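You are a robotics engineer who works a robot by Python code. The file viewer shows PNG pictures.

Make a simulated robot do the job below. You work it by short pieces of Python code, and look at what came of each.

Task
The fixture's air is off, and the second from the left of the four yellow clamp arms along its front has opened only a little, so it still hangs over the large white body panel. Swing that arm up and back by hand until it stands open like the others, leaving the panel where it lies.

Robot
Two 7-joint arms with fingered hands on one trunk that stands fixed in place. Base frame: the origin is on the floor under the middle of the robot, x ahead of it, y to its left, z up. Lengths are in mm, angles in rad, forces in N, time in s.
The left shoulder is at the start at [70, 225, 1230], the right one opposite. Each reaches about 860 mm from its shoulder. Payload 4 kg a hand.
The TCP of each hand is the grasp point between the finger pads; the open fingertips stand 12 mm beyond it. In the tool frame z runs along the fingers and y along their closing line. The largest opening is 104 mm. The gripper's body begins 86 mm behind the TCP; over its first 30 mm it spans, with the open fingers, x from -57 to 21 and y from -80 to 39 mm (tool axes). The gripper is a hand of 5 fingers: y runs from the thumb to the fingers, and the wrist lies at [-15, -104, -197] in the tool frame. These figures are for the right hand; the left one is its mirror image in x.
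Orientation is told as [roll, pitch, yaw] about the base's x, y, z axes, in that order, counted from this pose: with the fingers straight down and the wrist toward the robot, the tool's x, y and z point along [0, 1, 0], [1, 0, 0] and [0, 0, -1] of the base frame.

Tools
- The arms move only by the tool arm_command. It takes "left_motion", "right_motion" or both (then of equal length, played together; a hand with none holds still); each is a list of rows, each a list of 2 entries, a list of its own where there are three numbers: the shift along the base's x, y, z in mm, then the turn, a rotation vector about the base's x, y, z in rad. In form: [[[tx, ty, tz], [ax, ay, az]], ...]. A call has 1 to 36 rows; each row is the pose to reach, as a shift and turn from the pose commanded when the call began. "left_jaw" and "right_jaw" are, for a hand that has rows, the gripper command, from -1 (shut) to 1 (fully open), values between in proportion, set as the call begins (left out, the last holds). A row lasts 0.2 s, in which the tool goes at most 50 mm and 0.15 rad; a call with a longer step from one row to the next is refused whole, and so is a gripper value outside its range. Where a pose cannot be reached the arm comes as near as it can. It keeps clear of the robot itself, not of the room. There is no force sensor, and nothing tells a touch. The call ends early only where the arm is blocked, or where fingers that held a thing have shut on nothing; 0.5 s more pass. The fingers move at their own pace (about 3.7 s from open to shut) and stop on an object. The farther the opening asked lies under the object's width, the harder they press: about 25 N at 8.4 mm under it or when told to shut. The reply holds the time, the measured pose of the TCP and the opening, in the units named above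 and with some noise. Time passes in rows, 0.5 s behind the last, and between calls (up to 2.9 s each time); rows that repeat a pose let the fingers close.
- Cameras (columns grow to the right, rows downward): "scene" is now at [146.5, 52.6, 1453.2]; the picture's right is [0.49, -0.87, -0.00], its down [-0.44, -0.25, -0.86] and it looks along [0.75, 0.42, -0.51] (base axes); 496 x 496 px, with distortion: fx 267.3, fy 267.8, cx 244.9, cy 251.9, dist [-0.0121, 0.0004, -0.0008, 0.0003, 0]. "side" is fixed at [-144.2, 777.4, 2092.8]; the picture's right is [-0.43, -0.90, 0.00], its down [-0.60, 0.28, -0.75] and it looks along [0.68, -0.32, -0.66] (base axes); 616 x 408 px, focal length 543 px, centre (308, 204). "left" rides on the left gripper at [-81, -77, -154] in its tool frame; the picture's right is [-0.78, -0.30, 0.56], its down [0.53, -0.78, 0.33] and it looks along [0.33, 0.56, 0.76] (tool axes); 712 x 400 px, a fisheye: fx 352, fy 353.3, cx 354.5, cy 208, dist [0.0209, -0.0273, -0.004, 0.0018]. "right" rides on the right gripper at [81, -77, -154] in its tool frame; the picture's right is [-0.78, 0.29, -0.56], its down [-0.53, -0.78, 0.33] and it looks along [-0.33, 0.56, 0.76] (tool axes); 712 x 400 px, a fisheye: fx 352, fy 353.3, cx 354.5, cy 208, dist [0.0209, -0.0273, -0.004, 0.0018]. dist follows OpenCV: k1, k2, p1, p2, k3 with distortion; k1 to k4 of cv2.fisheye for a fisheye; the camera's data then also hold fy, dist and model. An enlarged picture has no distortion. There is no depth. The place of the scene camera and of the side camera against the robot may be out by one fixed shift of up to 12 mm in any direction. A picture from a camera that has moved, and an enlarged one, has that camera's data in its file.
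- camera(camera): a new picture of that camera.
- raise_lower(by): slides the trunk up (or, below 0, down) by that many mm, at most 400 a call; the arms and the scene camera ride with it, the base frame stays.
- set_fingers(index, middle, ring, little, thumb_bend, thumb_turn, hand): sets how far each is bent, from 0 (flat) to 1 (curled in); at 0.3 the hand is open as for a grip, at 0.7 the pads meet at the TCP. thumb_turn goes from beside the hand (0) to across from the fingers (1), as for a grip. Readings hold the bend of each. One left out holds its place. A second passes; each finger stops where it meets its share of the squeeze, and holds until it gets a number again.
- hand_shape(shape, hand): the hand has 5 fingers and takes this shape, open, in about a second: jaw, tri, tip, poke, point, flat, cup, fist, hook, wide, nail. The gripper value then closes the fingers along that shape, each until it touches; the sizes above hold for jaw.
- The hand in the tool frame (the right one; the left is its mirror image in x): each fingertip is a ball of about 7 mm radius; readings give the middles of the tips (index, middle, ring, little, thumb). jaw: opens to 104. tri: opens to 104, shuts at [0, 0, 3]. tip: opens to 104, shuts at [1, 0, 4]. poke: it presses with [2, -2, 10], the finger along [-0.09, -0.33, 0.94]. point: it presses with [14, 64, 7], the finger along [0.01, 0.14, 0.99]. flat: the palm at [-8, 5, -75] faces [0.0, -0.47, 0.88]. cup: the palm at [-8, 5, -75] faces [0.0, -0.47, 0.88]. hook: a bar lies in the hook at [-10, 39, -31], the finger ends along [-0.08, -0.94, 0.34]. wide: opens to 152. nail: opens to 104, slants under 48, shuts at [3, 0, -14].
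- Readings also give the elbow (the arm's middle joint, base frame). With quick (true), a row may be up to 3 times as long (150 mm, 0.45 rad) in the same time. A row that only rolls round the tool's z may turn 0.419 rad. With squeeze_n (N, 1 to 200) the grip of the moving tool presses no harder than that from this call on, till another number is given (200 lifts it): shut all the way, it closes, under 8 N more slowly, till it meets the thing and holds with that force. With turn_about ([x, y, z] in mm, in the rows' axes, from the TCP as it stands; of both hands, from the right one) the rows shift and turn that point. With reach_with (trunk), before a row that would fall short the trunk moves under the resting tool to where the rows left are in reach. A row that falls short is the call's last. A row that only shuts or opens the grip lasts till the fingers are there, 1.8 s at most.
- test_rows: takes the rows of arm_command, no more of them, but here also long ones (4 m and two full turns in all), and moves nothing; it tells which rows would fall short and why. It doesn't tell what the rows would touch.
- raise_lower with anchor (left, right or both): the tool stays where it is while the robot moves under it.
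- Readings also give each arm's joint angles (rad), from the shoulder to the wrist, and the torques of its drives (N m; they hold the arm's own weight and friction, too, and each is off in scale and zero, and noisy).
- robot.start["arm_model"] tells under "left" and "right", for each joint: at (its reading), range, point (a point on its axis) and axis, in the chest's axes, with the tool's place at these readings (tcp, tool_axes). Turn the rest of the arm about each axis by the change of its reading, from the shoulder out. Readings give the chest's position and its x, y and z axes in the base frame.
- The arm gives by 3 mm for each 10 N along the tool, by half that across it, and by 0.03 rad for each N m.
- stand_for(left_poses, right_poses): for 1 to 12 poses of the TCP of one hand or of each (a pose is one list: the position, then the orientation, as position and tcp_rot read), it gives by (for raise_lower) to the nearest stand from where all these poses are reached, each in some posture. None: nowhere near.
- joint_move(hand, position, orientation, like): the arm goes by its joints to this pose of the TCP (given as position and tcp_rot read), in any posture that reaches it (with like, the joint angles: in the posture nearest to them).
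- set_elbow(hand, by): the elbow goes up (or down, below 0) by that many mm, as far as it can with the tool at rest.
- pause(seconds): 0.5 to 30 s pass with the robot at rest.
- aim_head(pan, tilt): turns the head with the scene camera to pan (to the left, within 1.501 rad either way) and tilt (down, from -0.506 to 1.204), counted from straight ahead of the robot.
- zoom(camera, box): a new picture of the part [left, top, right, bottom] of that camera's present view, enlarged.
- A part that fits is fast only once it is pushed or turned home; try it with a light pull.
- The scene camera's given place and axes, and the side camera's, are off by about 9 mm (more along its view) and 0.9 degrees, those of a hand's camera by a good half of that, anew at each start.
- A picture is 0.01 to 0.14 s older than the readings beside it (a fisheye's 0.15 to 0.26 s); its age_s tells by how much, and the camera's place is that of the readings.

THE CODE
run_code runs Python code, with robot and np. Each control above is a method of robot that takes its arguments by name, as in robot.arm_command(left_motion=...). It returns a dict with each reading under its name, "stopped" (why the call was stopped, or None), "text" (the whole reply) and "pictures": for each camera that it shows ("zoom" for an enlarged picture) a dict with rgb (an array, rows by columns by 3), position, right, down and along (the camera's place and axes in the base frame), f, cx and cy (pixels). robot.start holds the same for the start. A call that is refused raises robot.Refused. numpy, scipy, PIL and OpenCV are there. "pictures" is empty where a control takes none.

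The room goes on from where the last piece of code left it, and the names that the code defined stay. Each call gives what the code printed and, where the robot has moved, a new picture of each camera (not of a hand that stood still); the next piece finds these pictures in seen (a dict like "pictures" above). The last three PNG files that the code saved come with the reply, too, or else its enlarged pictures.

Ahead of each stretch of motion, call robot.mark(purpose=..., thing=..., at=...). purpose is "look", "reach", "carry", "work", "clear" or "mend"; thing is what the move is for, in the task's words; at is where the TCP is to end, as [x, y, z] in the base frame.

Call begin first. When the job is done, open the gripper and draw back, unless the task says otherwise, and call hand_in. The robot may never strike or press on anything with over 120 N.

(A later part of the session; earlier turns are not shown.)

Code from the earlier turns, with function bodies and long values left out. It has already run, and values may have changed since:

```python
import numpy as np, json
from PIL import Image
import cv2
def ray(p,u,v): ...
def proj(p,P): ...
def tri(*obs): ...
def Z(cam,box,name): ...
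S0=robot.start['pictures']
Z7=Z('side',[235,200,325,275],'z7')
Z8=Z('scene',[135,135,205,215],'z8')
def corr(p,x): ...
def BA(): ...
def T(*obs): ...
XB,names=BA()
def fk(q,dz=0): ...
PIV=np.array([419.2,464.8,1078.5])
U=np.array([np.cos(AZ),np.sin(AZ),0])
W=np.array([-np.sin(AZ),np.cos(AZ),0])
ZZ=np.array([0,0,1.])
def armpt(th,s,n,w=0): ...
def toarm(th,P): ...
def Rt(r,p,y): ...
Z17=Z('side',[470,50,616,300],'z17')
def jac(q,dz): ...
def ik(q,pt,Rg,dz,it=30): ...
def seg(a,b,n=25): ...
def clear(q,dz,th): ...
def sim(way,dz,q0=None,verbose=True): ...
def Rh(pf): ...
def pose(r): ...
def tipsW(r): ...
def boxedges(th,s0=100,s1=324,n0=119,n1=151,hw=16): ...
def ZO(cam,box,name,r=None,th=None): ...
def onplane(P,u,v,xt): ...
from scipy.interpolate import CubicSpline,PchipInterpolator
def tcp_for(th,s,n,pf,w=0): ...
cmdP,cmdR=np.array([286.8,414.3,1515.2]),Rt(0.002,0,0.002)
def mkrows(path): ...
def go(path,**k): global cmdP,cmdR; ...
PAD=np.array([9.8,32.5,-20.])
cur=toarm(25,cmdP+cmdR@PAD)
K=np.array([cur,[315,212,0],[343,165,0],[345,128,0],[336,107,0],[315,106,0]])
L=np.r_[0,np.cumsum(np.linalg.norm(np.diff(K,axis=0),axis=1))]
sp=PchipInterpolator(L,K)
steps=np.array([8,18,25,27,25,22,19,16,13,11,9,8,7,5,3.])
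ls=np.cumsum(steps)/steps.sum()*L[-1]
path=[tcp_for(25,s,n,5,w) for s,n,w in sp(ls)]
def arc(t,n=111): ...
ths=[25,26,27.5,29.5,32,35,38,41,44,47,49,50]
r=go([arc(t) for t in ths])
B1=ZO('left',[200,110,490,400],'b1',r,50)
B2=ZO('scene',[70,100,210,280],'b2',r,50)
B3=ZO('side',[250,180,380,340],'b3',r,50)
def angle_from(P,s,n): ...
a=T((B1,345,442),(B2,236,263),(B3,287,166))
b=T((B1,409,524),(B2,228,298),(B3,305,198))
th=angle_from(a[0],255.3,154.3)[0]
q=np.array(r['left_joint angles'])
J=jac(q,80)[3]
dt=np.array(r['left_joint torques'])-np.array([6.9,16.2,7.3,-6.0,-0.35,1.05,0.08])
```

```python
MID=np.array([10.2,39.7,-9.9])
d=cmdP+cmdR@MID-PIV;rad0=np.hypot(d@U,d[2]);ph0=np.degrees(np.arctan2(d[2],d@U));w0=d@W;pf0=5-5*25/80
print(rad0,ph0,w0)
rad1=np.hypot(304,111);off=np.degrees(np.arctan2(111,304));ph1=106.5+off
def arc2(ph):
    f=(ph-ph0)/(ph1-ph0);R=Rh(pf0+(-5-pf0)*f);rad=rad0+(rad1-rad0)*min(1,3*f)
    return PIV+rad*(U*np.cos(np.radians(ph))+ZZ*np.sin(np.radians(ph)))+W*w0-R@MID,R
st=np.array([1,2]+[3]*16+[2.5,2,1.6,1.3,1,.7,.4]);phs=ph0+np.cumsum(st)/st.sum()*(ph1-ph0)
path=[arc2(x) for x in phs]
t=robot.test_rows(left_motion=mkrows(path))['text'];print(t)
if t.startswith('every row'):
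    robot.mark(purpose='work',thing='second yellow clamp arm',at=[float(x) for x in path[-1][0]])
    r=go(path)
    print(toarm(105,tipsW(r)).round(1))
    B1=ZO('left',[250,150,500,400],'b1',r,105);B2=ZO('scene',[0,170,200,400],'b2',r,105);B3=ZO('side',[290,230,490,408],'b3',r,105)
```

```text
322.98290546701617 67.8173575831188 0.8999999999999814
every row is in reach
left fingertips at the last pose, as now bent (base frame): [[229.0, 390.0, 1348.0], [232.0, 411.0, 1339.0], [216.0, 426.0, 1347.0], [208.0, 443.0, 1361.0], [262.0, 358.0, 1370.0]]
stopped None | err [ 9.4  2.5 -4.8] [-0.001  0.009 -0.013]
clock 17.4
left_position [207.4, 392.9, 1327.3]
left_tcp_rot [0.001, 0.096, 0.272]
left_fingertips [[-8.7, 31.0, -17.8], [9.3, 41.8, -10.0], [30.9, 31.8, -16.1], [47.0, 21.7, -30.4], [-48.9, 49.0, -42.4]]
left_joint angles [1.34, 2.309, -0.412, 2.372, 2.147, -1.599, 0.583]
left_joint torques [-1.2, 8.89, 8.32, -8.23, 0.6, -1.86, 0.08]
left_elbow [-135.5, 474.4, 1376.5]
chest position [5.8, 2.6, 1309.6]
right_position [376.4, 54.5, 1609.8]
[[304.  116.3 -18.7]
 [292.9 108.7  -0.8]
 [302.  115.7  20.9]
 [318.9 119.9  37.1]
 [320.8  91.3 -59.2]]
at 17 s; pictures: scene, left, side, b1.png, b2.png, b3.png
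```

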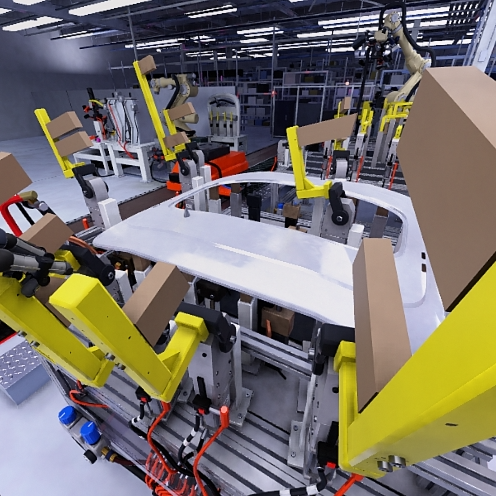

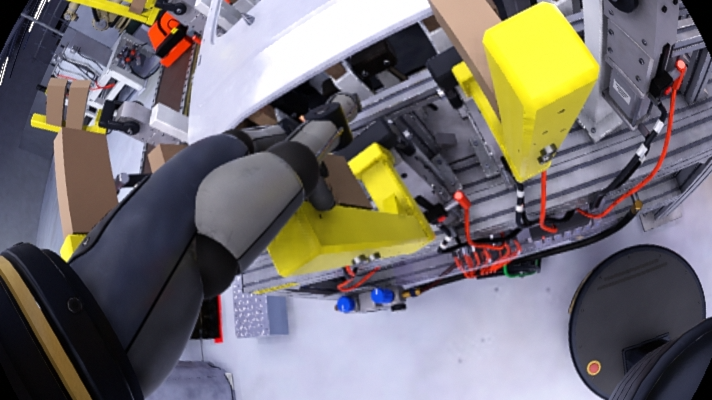

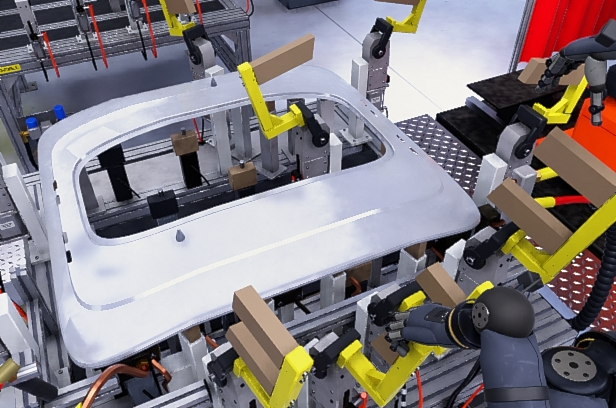

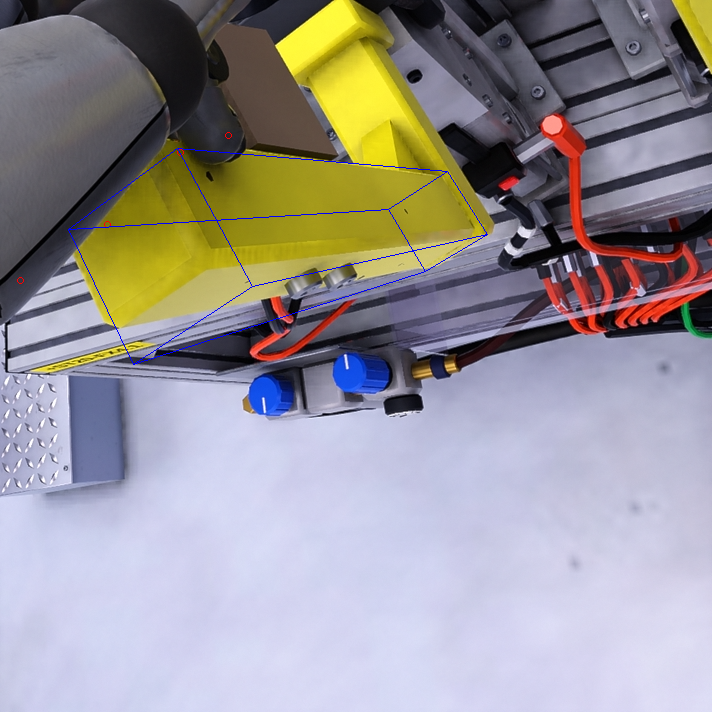

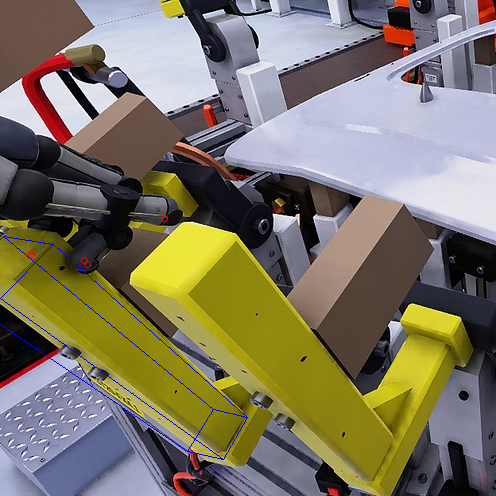

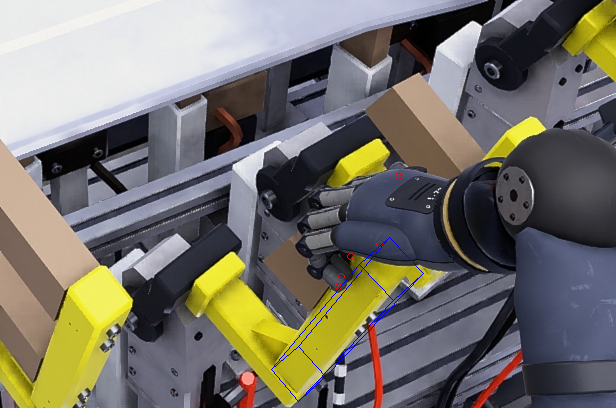

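```python
a=T((B1,304,286),(B2,68,354),(B3,372,318));b=T((B1,342,280),(B2,97,376),(B3,362,331))
print(a,b,angle_from(a[0],255.3,154.3),angle_from(b[0],229.4,154.3))
q=np.array(r['left_joint angles']);J=jac(q,80)[3];print(J[:3].round(3))
C1=ZO('side',[260,330,450,408],'c1');C2=ZO('left',[250,130,600,300],'c2');C3=ZO('scene',[0,260,200,410],'c3')
```

```text
(array([ 217.5,  407.5, 1289.6]), [1.0, 1.0, 0.7]) (array([ 223.1,  408.5, 1264.4]), [1.1, 0.9, 0.7]) (np.float64(103.65773309161166), np.float64(-0.771672378135122), np.float64(1.6136319591446755)) (np.float64(103.73485861785758), np.float64(-0.452767048211399), np.float64(1.001703681163455))
[[-0.019 -0.161  0.012 -0.076 -0.067  0.194  0.022]
 [ 0.     0.124 -0.033 -0.157 -0.208 -0.072 -0.031]
 [ 0.132  0.038  0.206 -0.256 -0.037  0.079  0.008]]
at 17 s; pictures: c1.png, c2.png, c3.png
```

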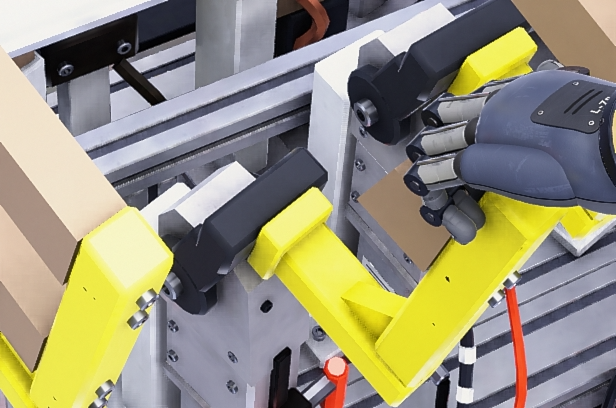

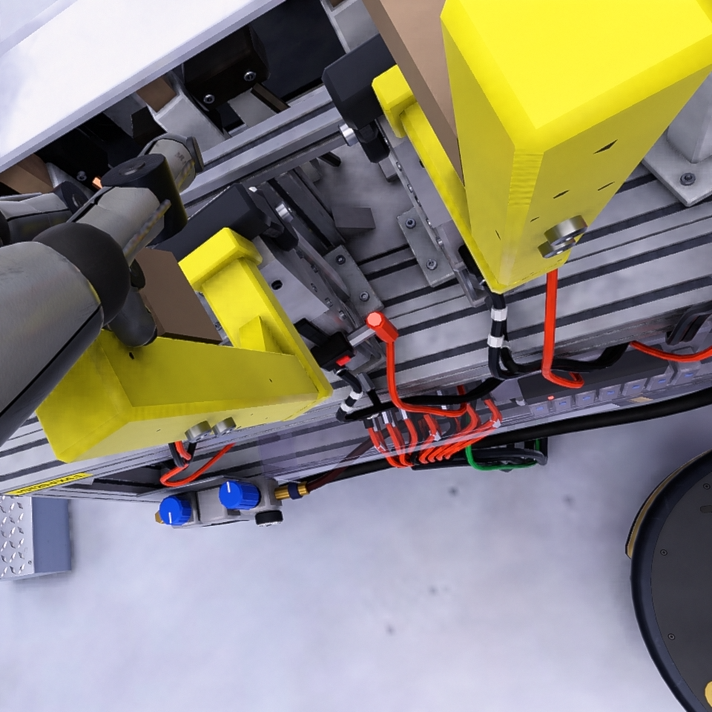

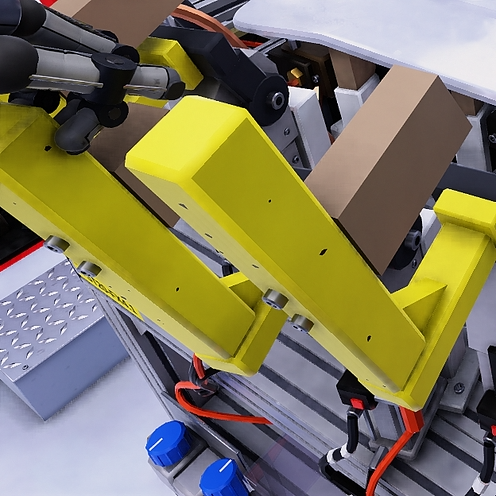

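```python
def linedir(P,a,b,az):
    q=corr(P,XB);n=np.cross(ray(q,*a)[1],ray(q,*b)[1]);az=np.radians(az)
    d=np.cross(n,[-np.sin(az),np.cos(az),0]);d*=np.sign(d[2]);return np.degrees(np.arctan2(d[2],d@[np.cos(az),np.sin(az),0]))
print('target scene',linedir(C3,(88,155),(254,313),16.3),'side',linedir(C1,(377,346),(452,240),16.3),'left',linedir(C2,(160,337),(295,354),16.3))
print('arm3 scene',[linedir(C3,(247,111),(424,337),az) for az in(7,9)],'left',[linedir(C2,(441,18),(470,245),az) for az in (7,9)])
print('start',linedir(Z7,(125,99),(352,406),16.3),linedir(Z8,(305,148),(163,420),16.3),linedir(Z8,(215,81),(0,442),16.3))
```

```text
target scene 103.95864421332702 side 103.1315677828657 left 104.03806976809467
arm3 scene [np.float64(105.1038094019484), np.float64(105.34544325451976)] left [np.float64(106.66072161277317), np.float64(105.02647115393316)]
start 25.74631840527646 25.346273238241068 25.066288662083746
at 17 s; pictures: none, as the robot has not moved
```

```python
path=[arc2(ph1+x) for x in(0.5,1.1,1.6)]
robot.mark(purpose='work',thing='second yellow clamp arm',at=[float(x) for x in path[-1][0]])
r=go(path)
print(toarm(105,tipsW(r)).round(1))
B1=ZO('left',[250,150,500,400],'b1',r,105);B2=ZO('scene',[0,260,200,410],'b2');B3=ZO('side',[260,330,450,408],'b3')
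```

```text
stopped None | err [ 9.7  3.4 -2.8] [-0.     0.001 -0.01 ]
clock 18.5
left_position [200.8, 391.8, 1323.9]
left_tcp_rot [0.0, 0.092, 0.274]
left_fingertips [[-9.7, 32.5, -16.8], [11.1, 43.7, -11.0], [30.9, 31.8, -16.1], [47.0, 21.7, -30.4], [-48.9, 49.0, -42.4]]
left_joint angles [1.377, 2.328, -0.429, 2.393, 2.155, -1.602, 0.574]
left_joint torques [-2.65, 7.49, 7.2, -7.0, 1.25, -2.58, 0.06]
left_elbow [-144.3, 474.6, 1370.7]
chest position [6.1, 2.3, 1309.7]
right_position [376.7, 54.1, 1609.7]
[[301.1 122.5 -18.8]
 [291.7 113.8   1.9]
 [300.6 123.   21.8]
 [317.5 127.4  38. ]
 [319.5  98.6 -58.2]]
at 19 s; pictures: scene, left, side, b1.png, b2.png, b3.png
```

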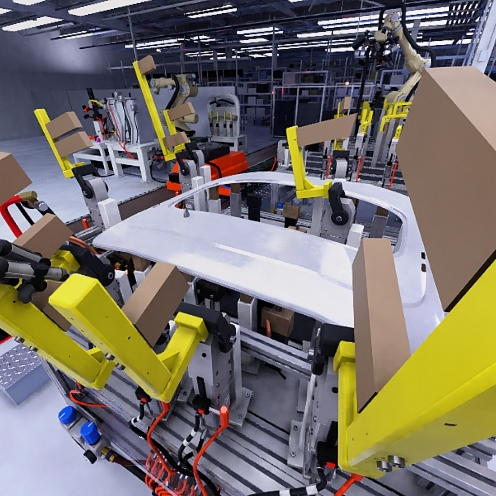

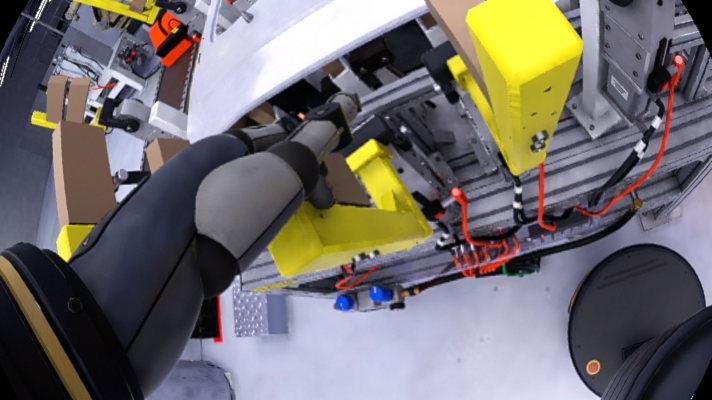

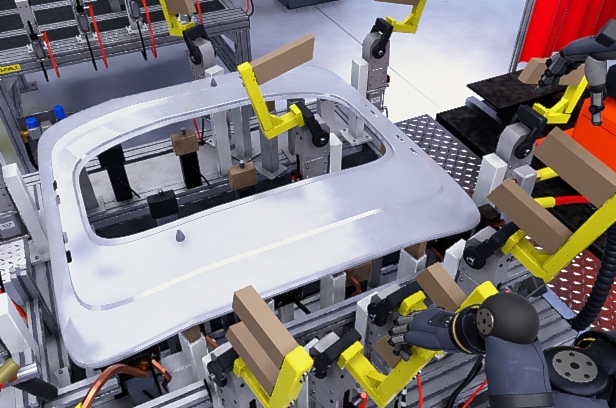

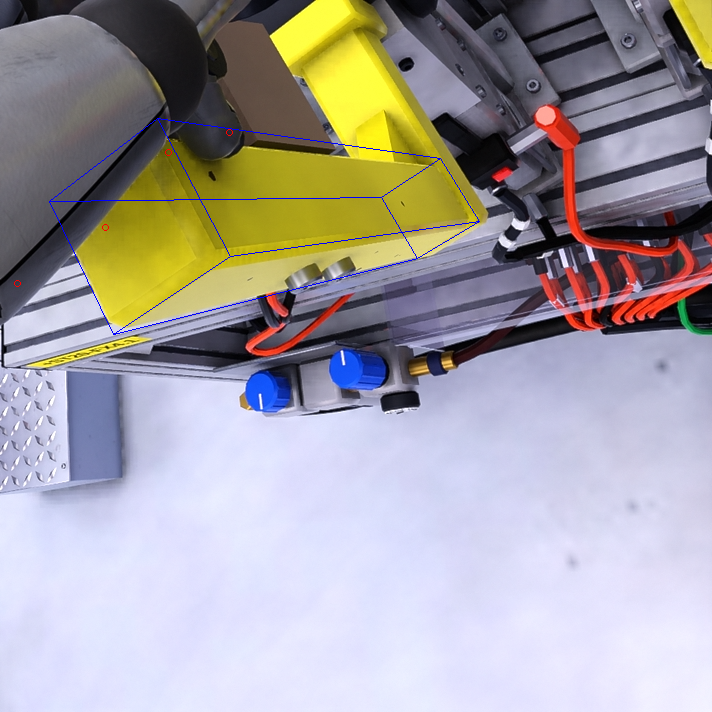

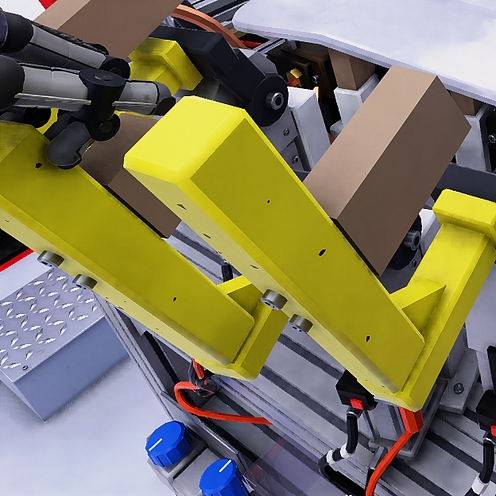

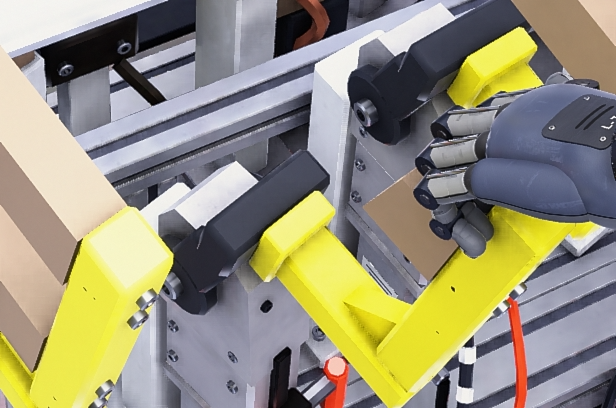

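```python
a=T((B1,304,281),(B2,48,260),(B3,519,291));b=T((B1,341,273),(B2,83,283),(B3,502,309))
print(a,b,angle_from(a[0],255.3,154.3),angle_from(b[0],229.4,154.3))
es=armpt(105,1,0)-PIV;en=armpt(105,0,1)-PIV
offs=[(0,-4),(0,-11),(1,-20),(5,-28),(16,-34),(33,-39),(54,-46),(75,-54),(94,-61),(107,-66),(113,-68)]
path=[(cmdP+es*s+en*n,Rh(-5+5*s/113)) for s,n in offs]
print(path[-1][0]);sim([(P,R,105) for P,R in path[::3]+path[-1:]],80,np.array(r['left_joint angles']))
t=robot.test_rows(left_motion=mkrows(path))['text'];print(t)
if t.startswith('every row') and abs(angle_from(a[0],255.3,154.3)[0]-105)<1:
    robot.mark(purpose='clear',thing='second yellow clamp arm',at=[float(x) for x in path[-1][0]])
    r=go(path,left_jaw=1)
    B1=ZO('left',[250,150,500,400],'b1',None,105);B2=ZO('scene',[0,260,200,410],'b2');B3=ZO('side',[200,230,500,408],'b3')
```

```text
(array([ 212.9,  405.8, 1285.7]), [1.0, 0.9, 0.6]) (array([ 219.6,  407.6, 1259.9]), [0.8, 0.7, 0.5]) (np.float64(104.8524856972475), np.float64(-0.02626713035681405), np.float64(1.2730298238224926)) (np.float64(104.93171960360011), np.float64(-0.7536450956903877), np.float64(1.1202123996085687))
[ 226.05445274  398.63082421 1453.48091568]
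105 [ 195.  389. 1328.] q [ 1.37  2.33 -0.42  2.38  2.16 -1.61  0.58] e0.000 elb [-143.  469. 1372.] [190, 390, 230, 216, 289, 208]
105 [ 216.  396. 1339.] q [ 1.28  2.28 -0.38  2.33  2.12 -1.59  0.6 ] e0.000 elb [-125.  479. 1389.] [190, 375, 226, 215, 278, 206]
105 [ 220.  397. 1391.] q [ 1.14  2.28 -0.18  2.19  2.17 -1.64  0.58] e0.000 elb [-113.  478. 1416.] [190, 367, 224, 252, 297, 243]
105 [ 226.  399. 1447.] q [ 0.99  2.31 -0.01  2.02  2.22 -1.66  0.54] e0.000 elb [-105.  468. 1450.] [190, 364, 223, 292, 320, 279]
105 [ 226.  399. 1453.] q [ 0.97  2.32  0.    2.    2.22 -1.67  0.53] e0.000 elb [-104.  466. 1453.] [190, 364, 223, 296, 323, 283]
every row is in reach
left fingertips at the last pose, as now bent (base frame): [[259.0, 399.0, 1471.0], [264.0, 421.0, 1465.0], [247.0, 436.0, 1470.0], [234.0, 450.0, 1484.0], [286.0, 365.0, 1496.0]]
stopped None | err [ 1.  -0.5  1.5] [ 0.     0.003 -0.002]
clock 21.1
left_position [227.1, 398.1, 1455.0]
left_tcp_rot [0.001, 0.003, 0.282]
left_fingertips [[-7.9, 33.1, -17.2], [10.4, 36.3, -10.5], [27.9, 31.2, -14.8], [47.0, 21.7, -30.4], [-48.9, 49.0, -42.4]]
left_joint angles [0.958, 2.314, 0.023, 1.991, 2.22, -1.676, 0.536]
left_joint torques [-2.45, 8.91, 4.71, -6.12, -0.46, 0.79, 0.09]
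left_elbow [-102.3, 470.7, 1456.3]
chest position [1.1, 0.8, 1310.3]
right_position [368.3, 51.5, 1610.5]
at 21 s; pictures: scene, right, left, side, b1.png, b2.png, b3.png
```

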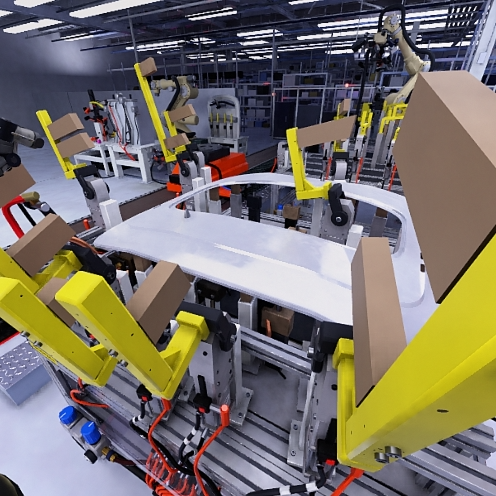

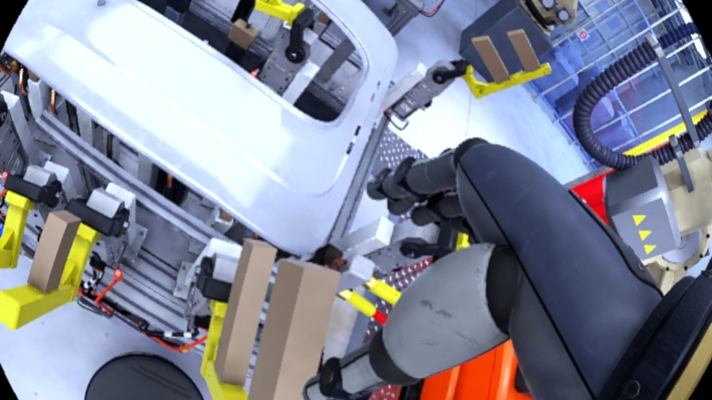

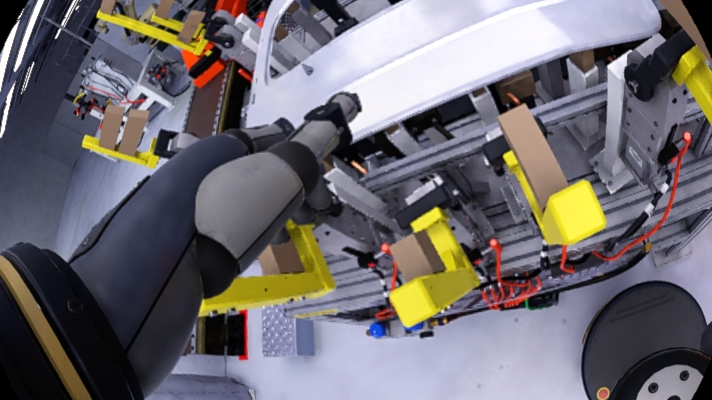

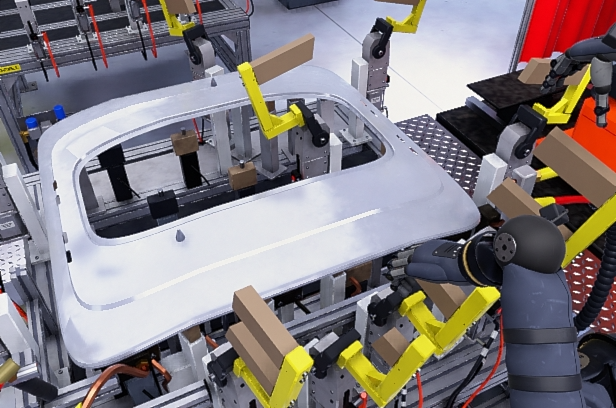

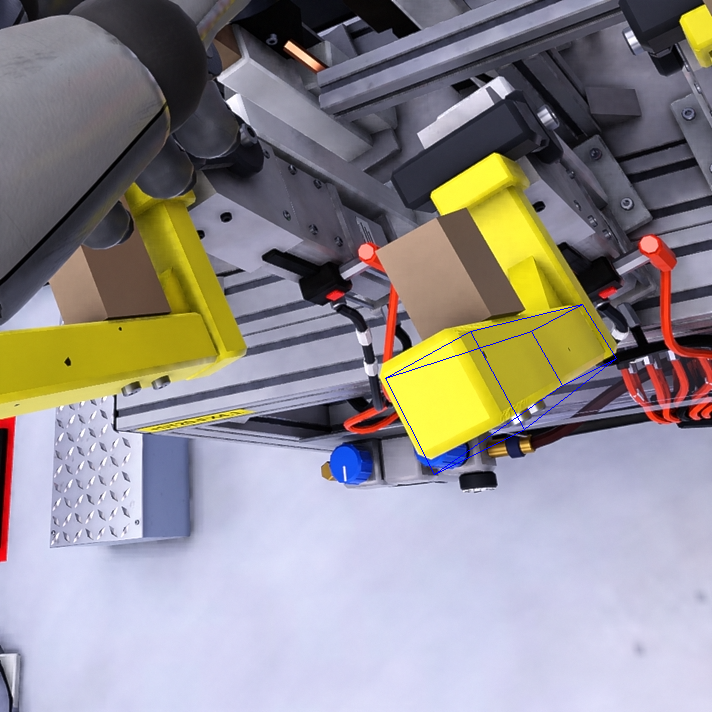

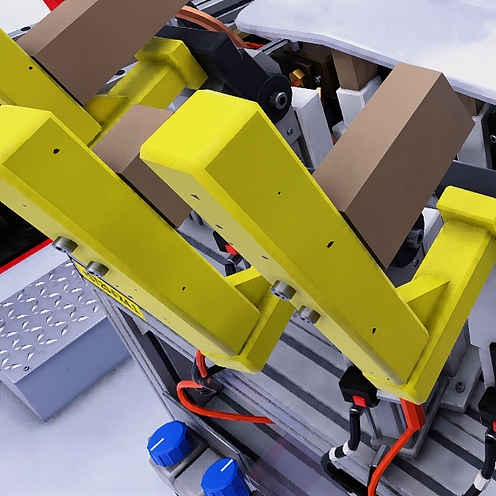

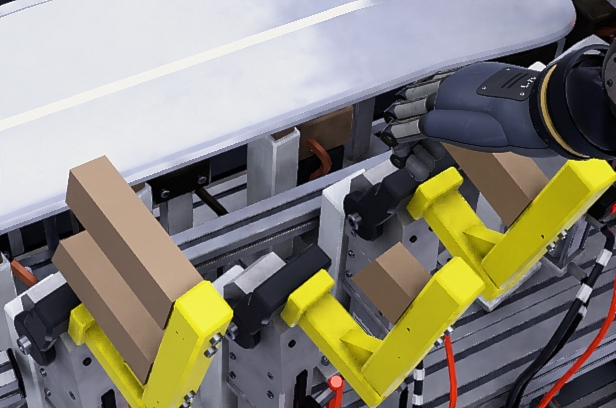

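```python
a=T((B1,518,421),(B2,62,247),(B3,449,331));b=T((B1,538,410),(B2,96,272),(B3,439,344))
print(a,b,angle_from(a[0],255.3,154.3),angle_from(b[0],229.4,154.3))
print('edges',linedir(B2,(50,113),(260,313),16.3),linedir(B2,(258,104),(429,329),8))
now=robot.camera(camera='side')['pictures']['side']['rgb']
df=np.abs(now.astype(int)-S0['side']['rgb'].astype(int)).clip(0,85)*3
Image.fromarray(df.astype('uint8')).save('diff.png')
B3=ZO('side',[260,330,450,408],'b3')
```

```text
(array([ 215.2,  407.5, 1287.2]), [1.3, 1.1, 1.0]) (array([ 221.6,  408.5, 1260.1]), [0.4, 0.3, 0.2]) (np.float64(104.28532023196446), np.float64(-0.9009460061845971), np.float64(2.259165389662491)) (np.float64(104.60162534428511), np.float64(-2.2533449554059075), np.float64(1.4227037445446338))
edges 104.44248731865693 105.6064214962652
at 21 s; pictures: diff.png, b3.png
```

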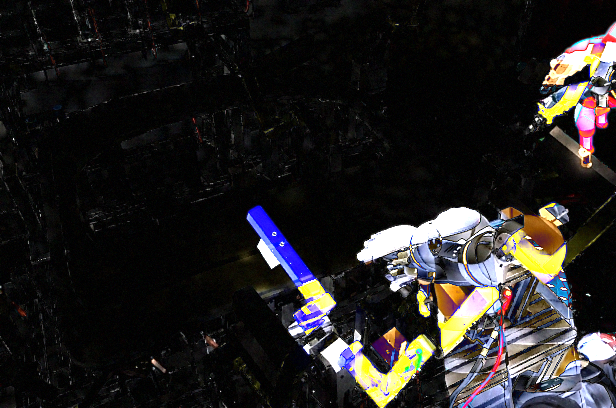

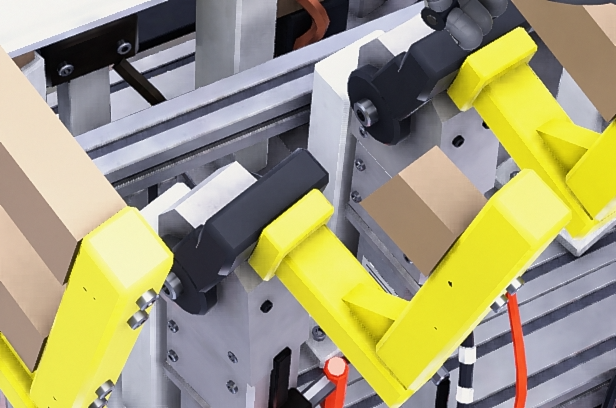

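```python
robot.pause(seconds=3)
B4=ZO('side',[260,330,450,408],'b4')
g=lambda P:cv2.cvtColor(P['rgb'],cv2.COLOR_RGB2GRAY).astype(np.float32)[165:320,440:580]
print(cv2.phaseCorrelate(g(B3),g(B4)),np.abs(g(B3)-g(B4)).mean())
```

```text
((0.011107677856642795, -0.0057246092637228685), 1.0021215551429326) 0.7856682
at 24 s; pictures: scene, side, b4.png
```

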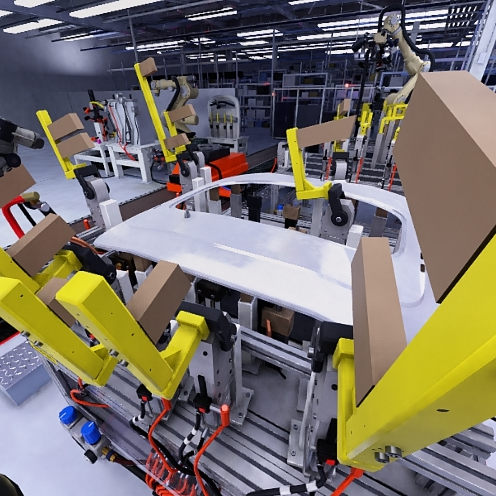

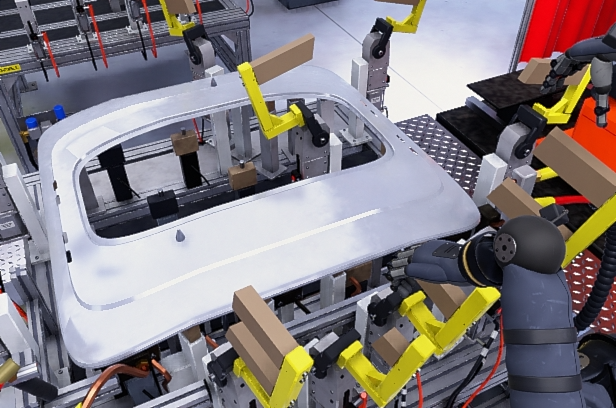

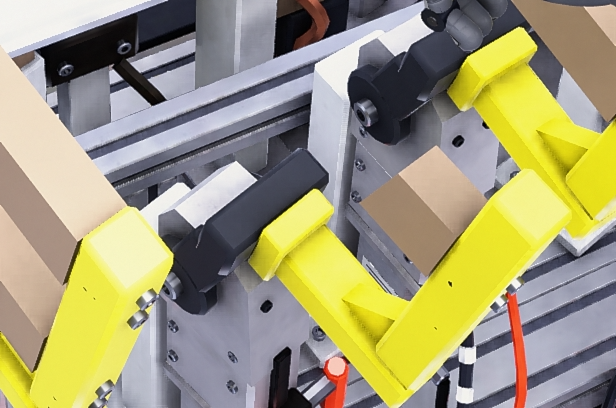

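```python
N17=robot.zoom(camera='side',box=[470,50,616,300])['pictures']['zoom']
Image.fromarray(np.hstack([Z17['rgb'][90:300,440:616],N17['rgb'][90:300,440:616]])).resize((1056,630),Image.LANCZOS).save('cmp.png')
```

```text
at 24 s; pictures: cmp.png
```

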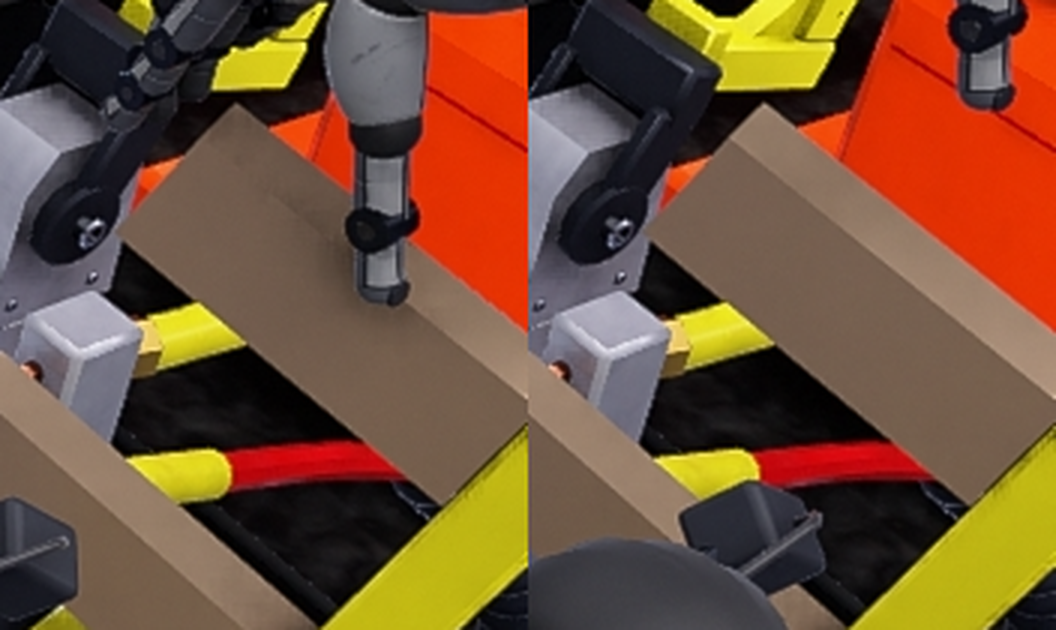

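Request:
hand_in()

```text
Handed in.
```

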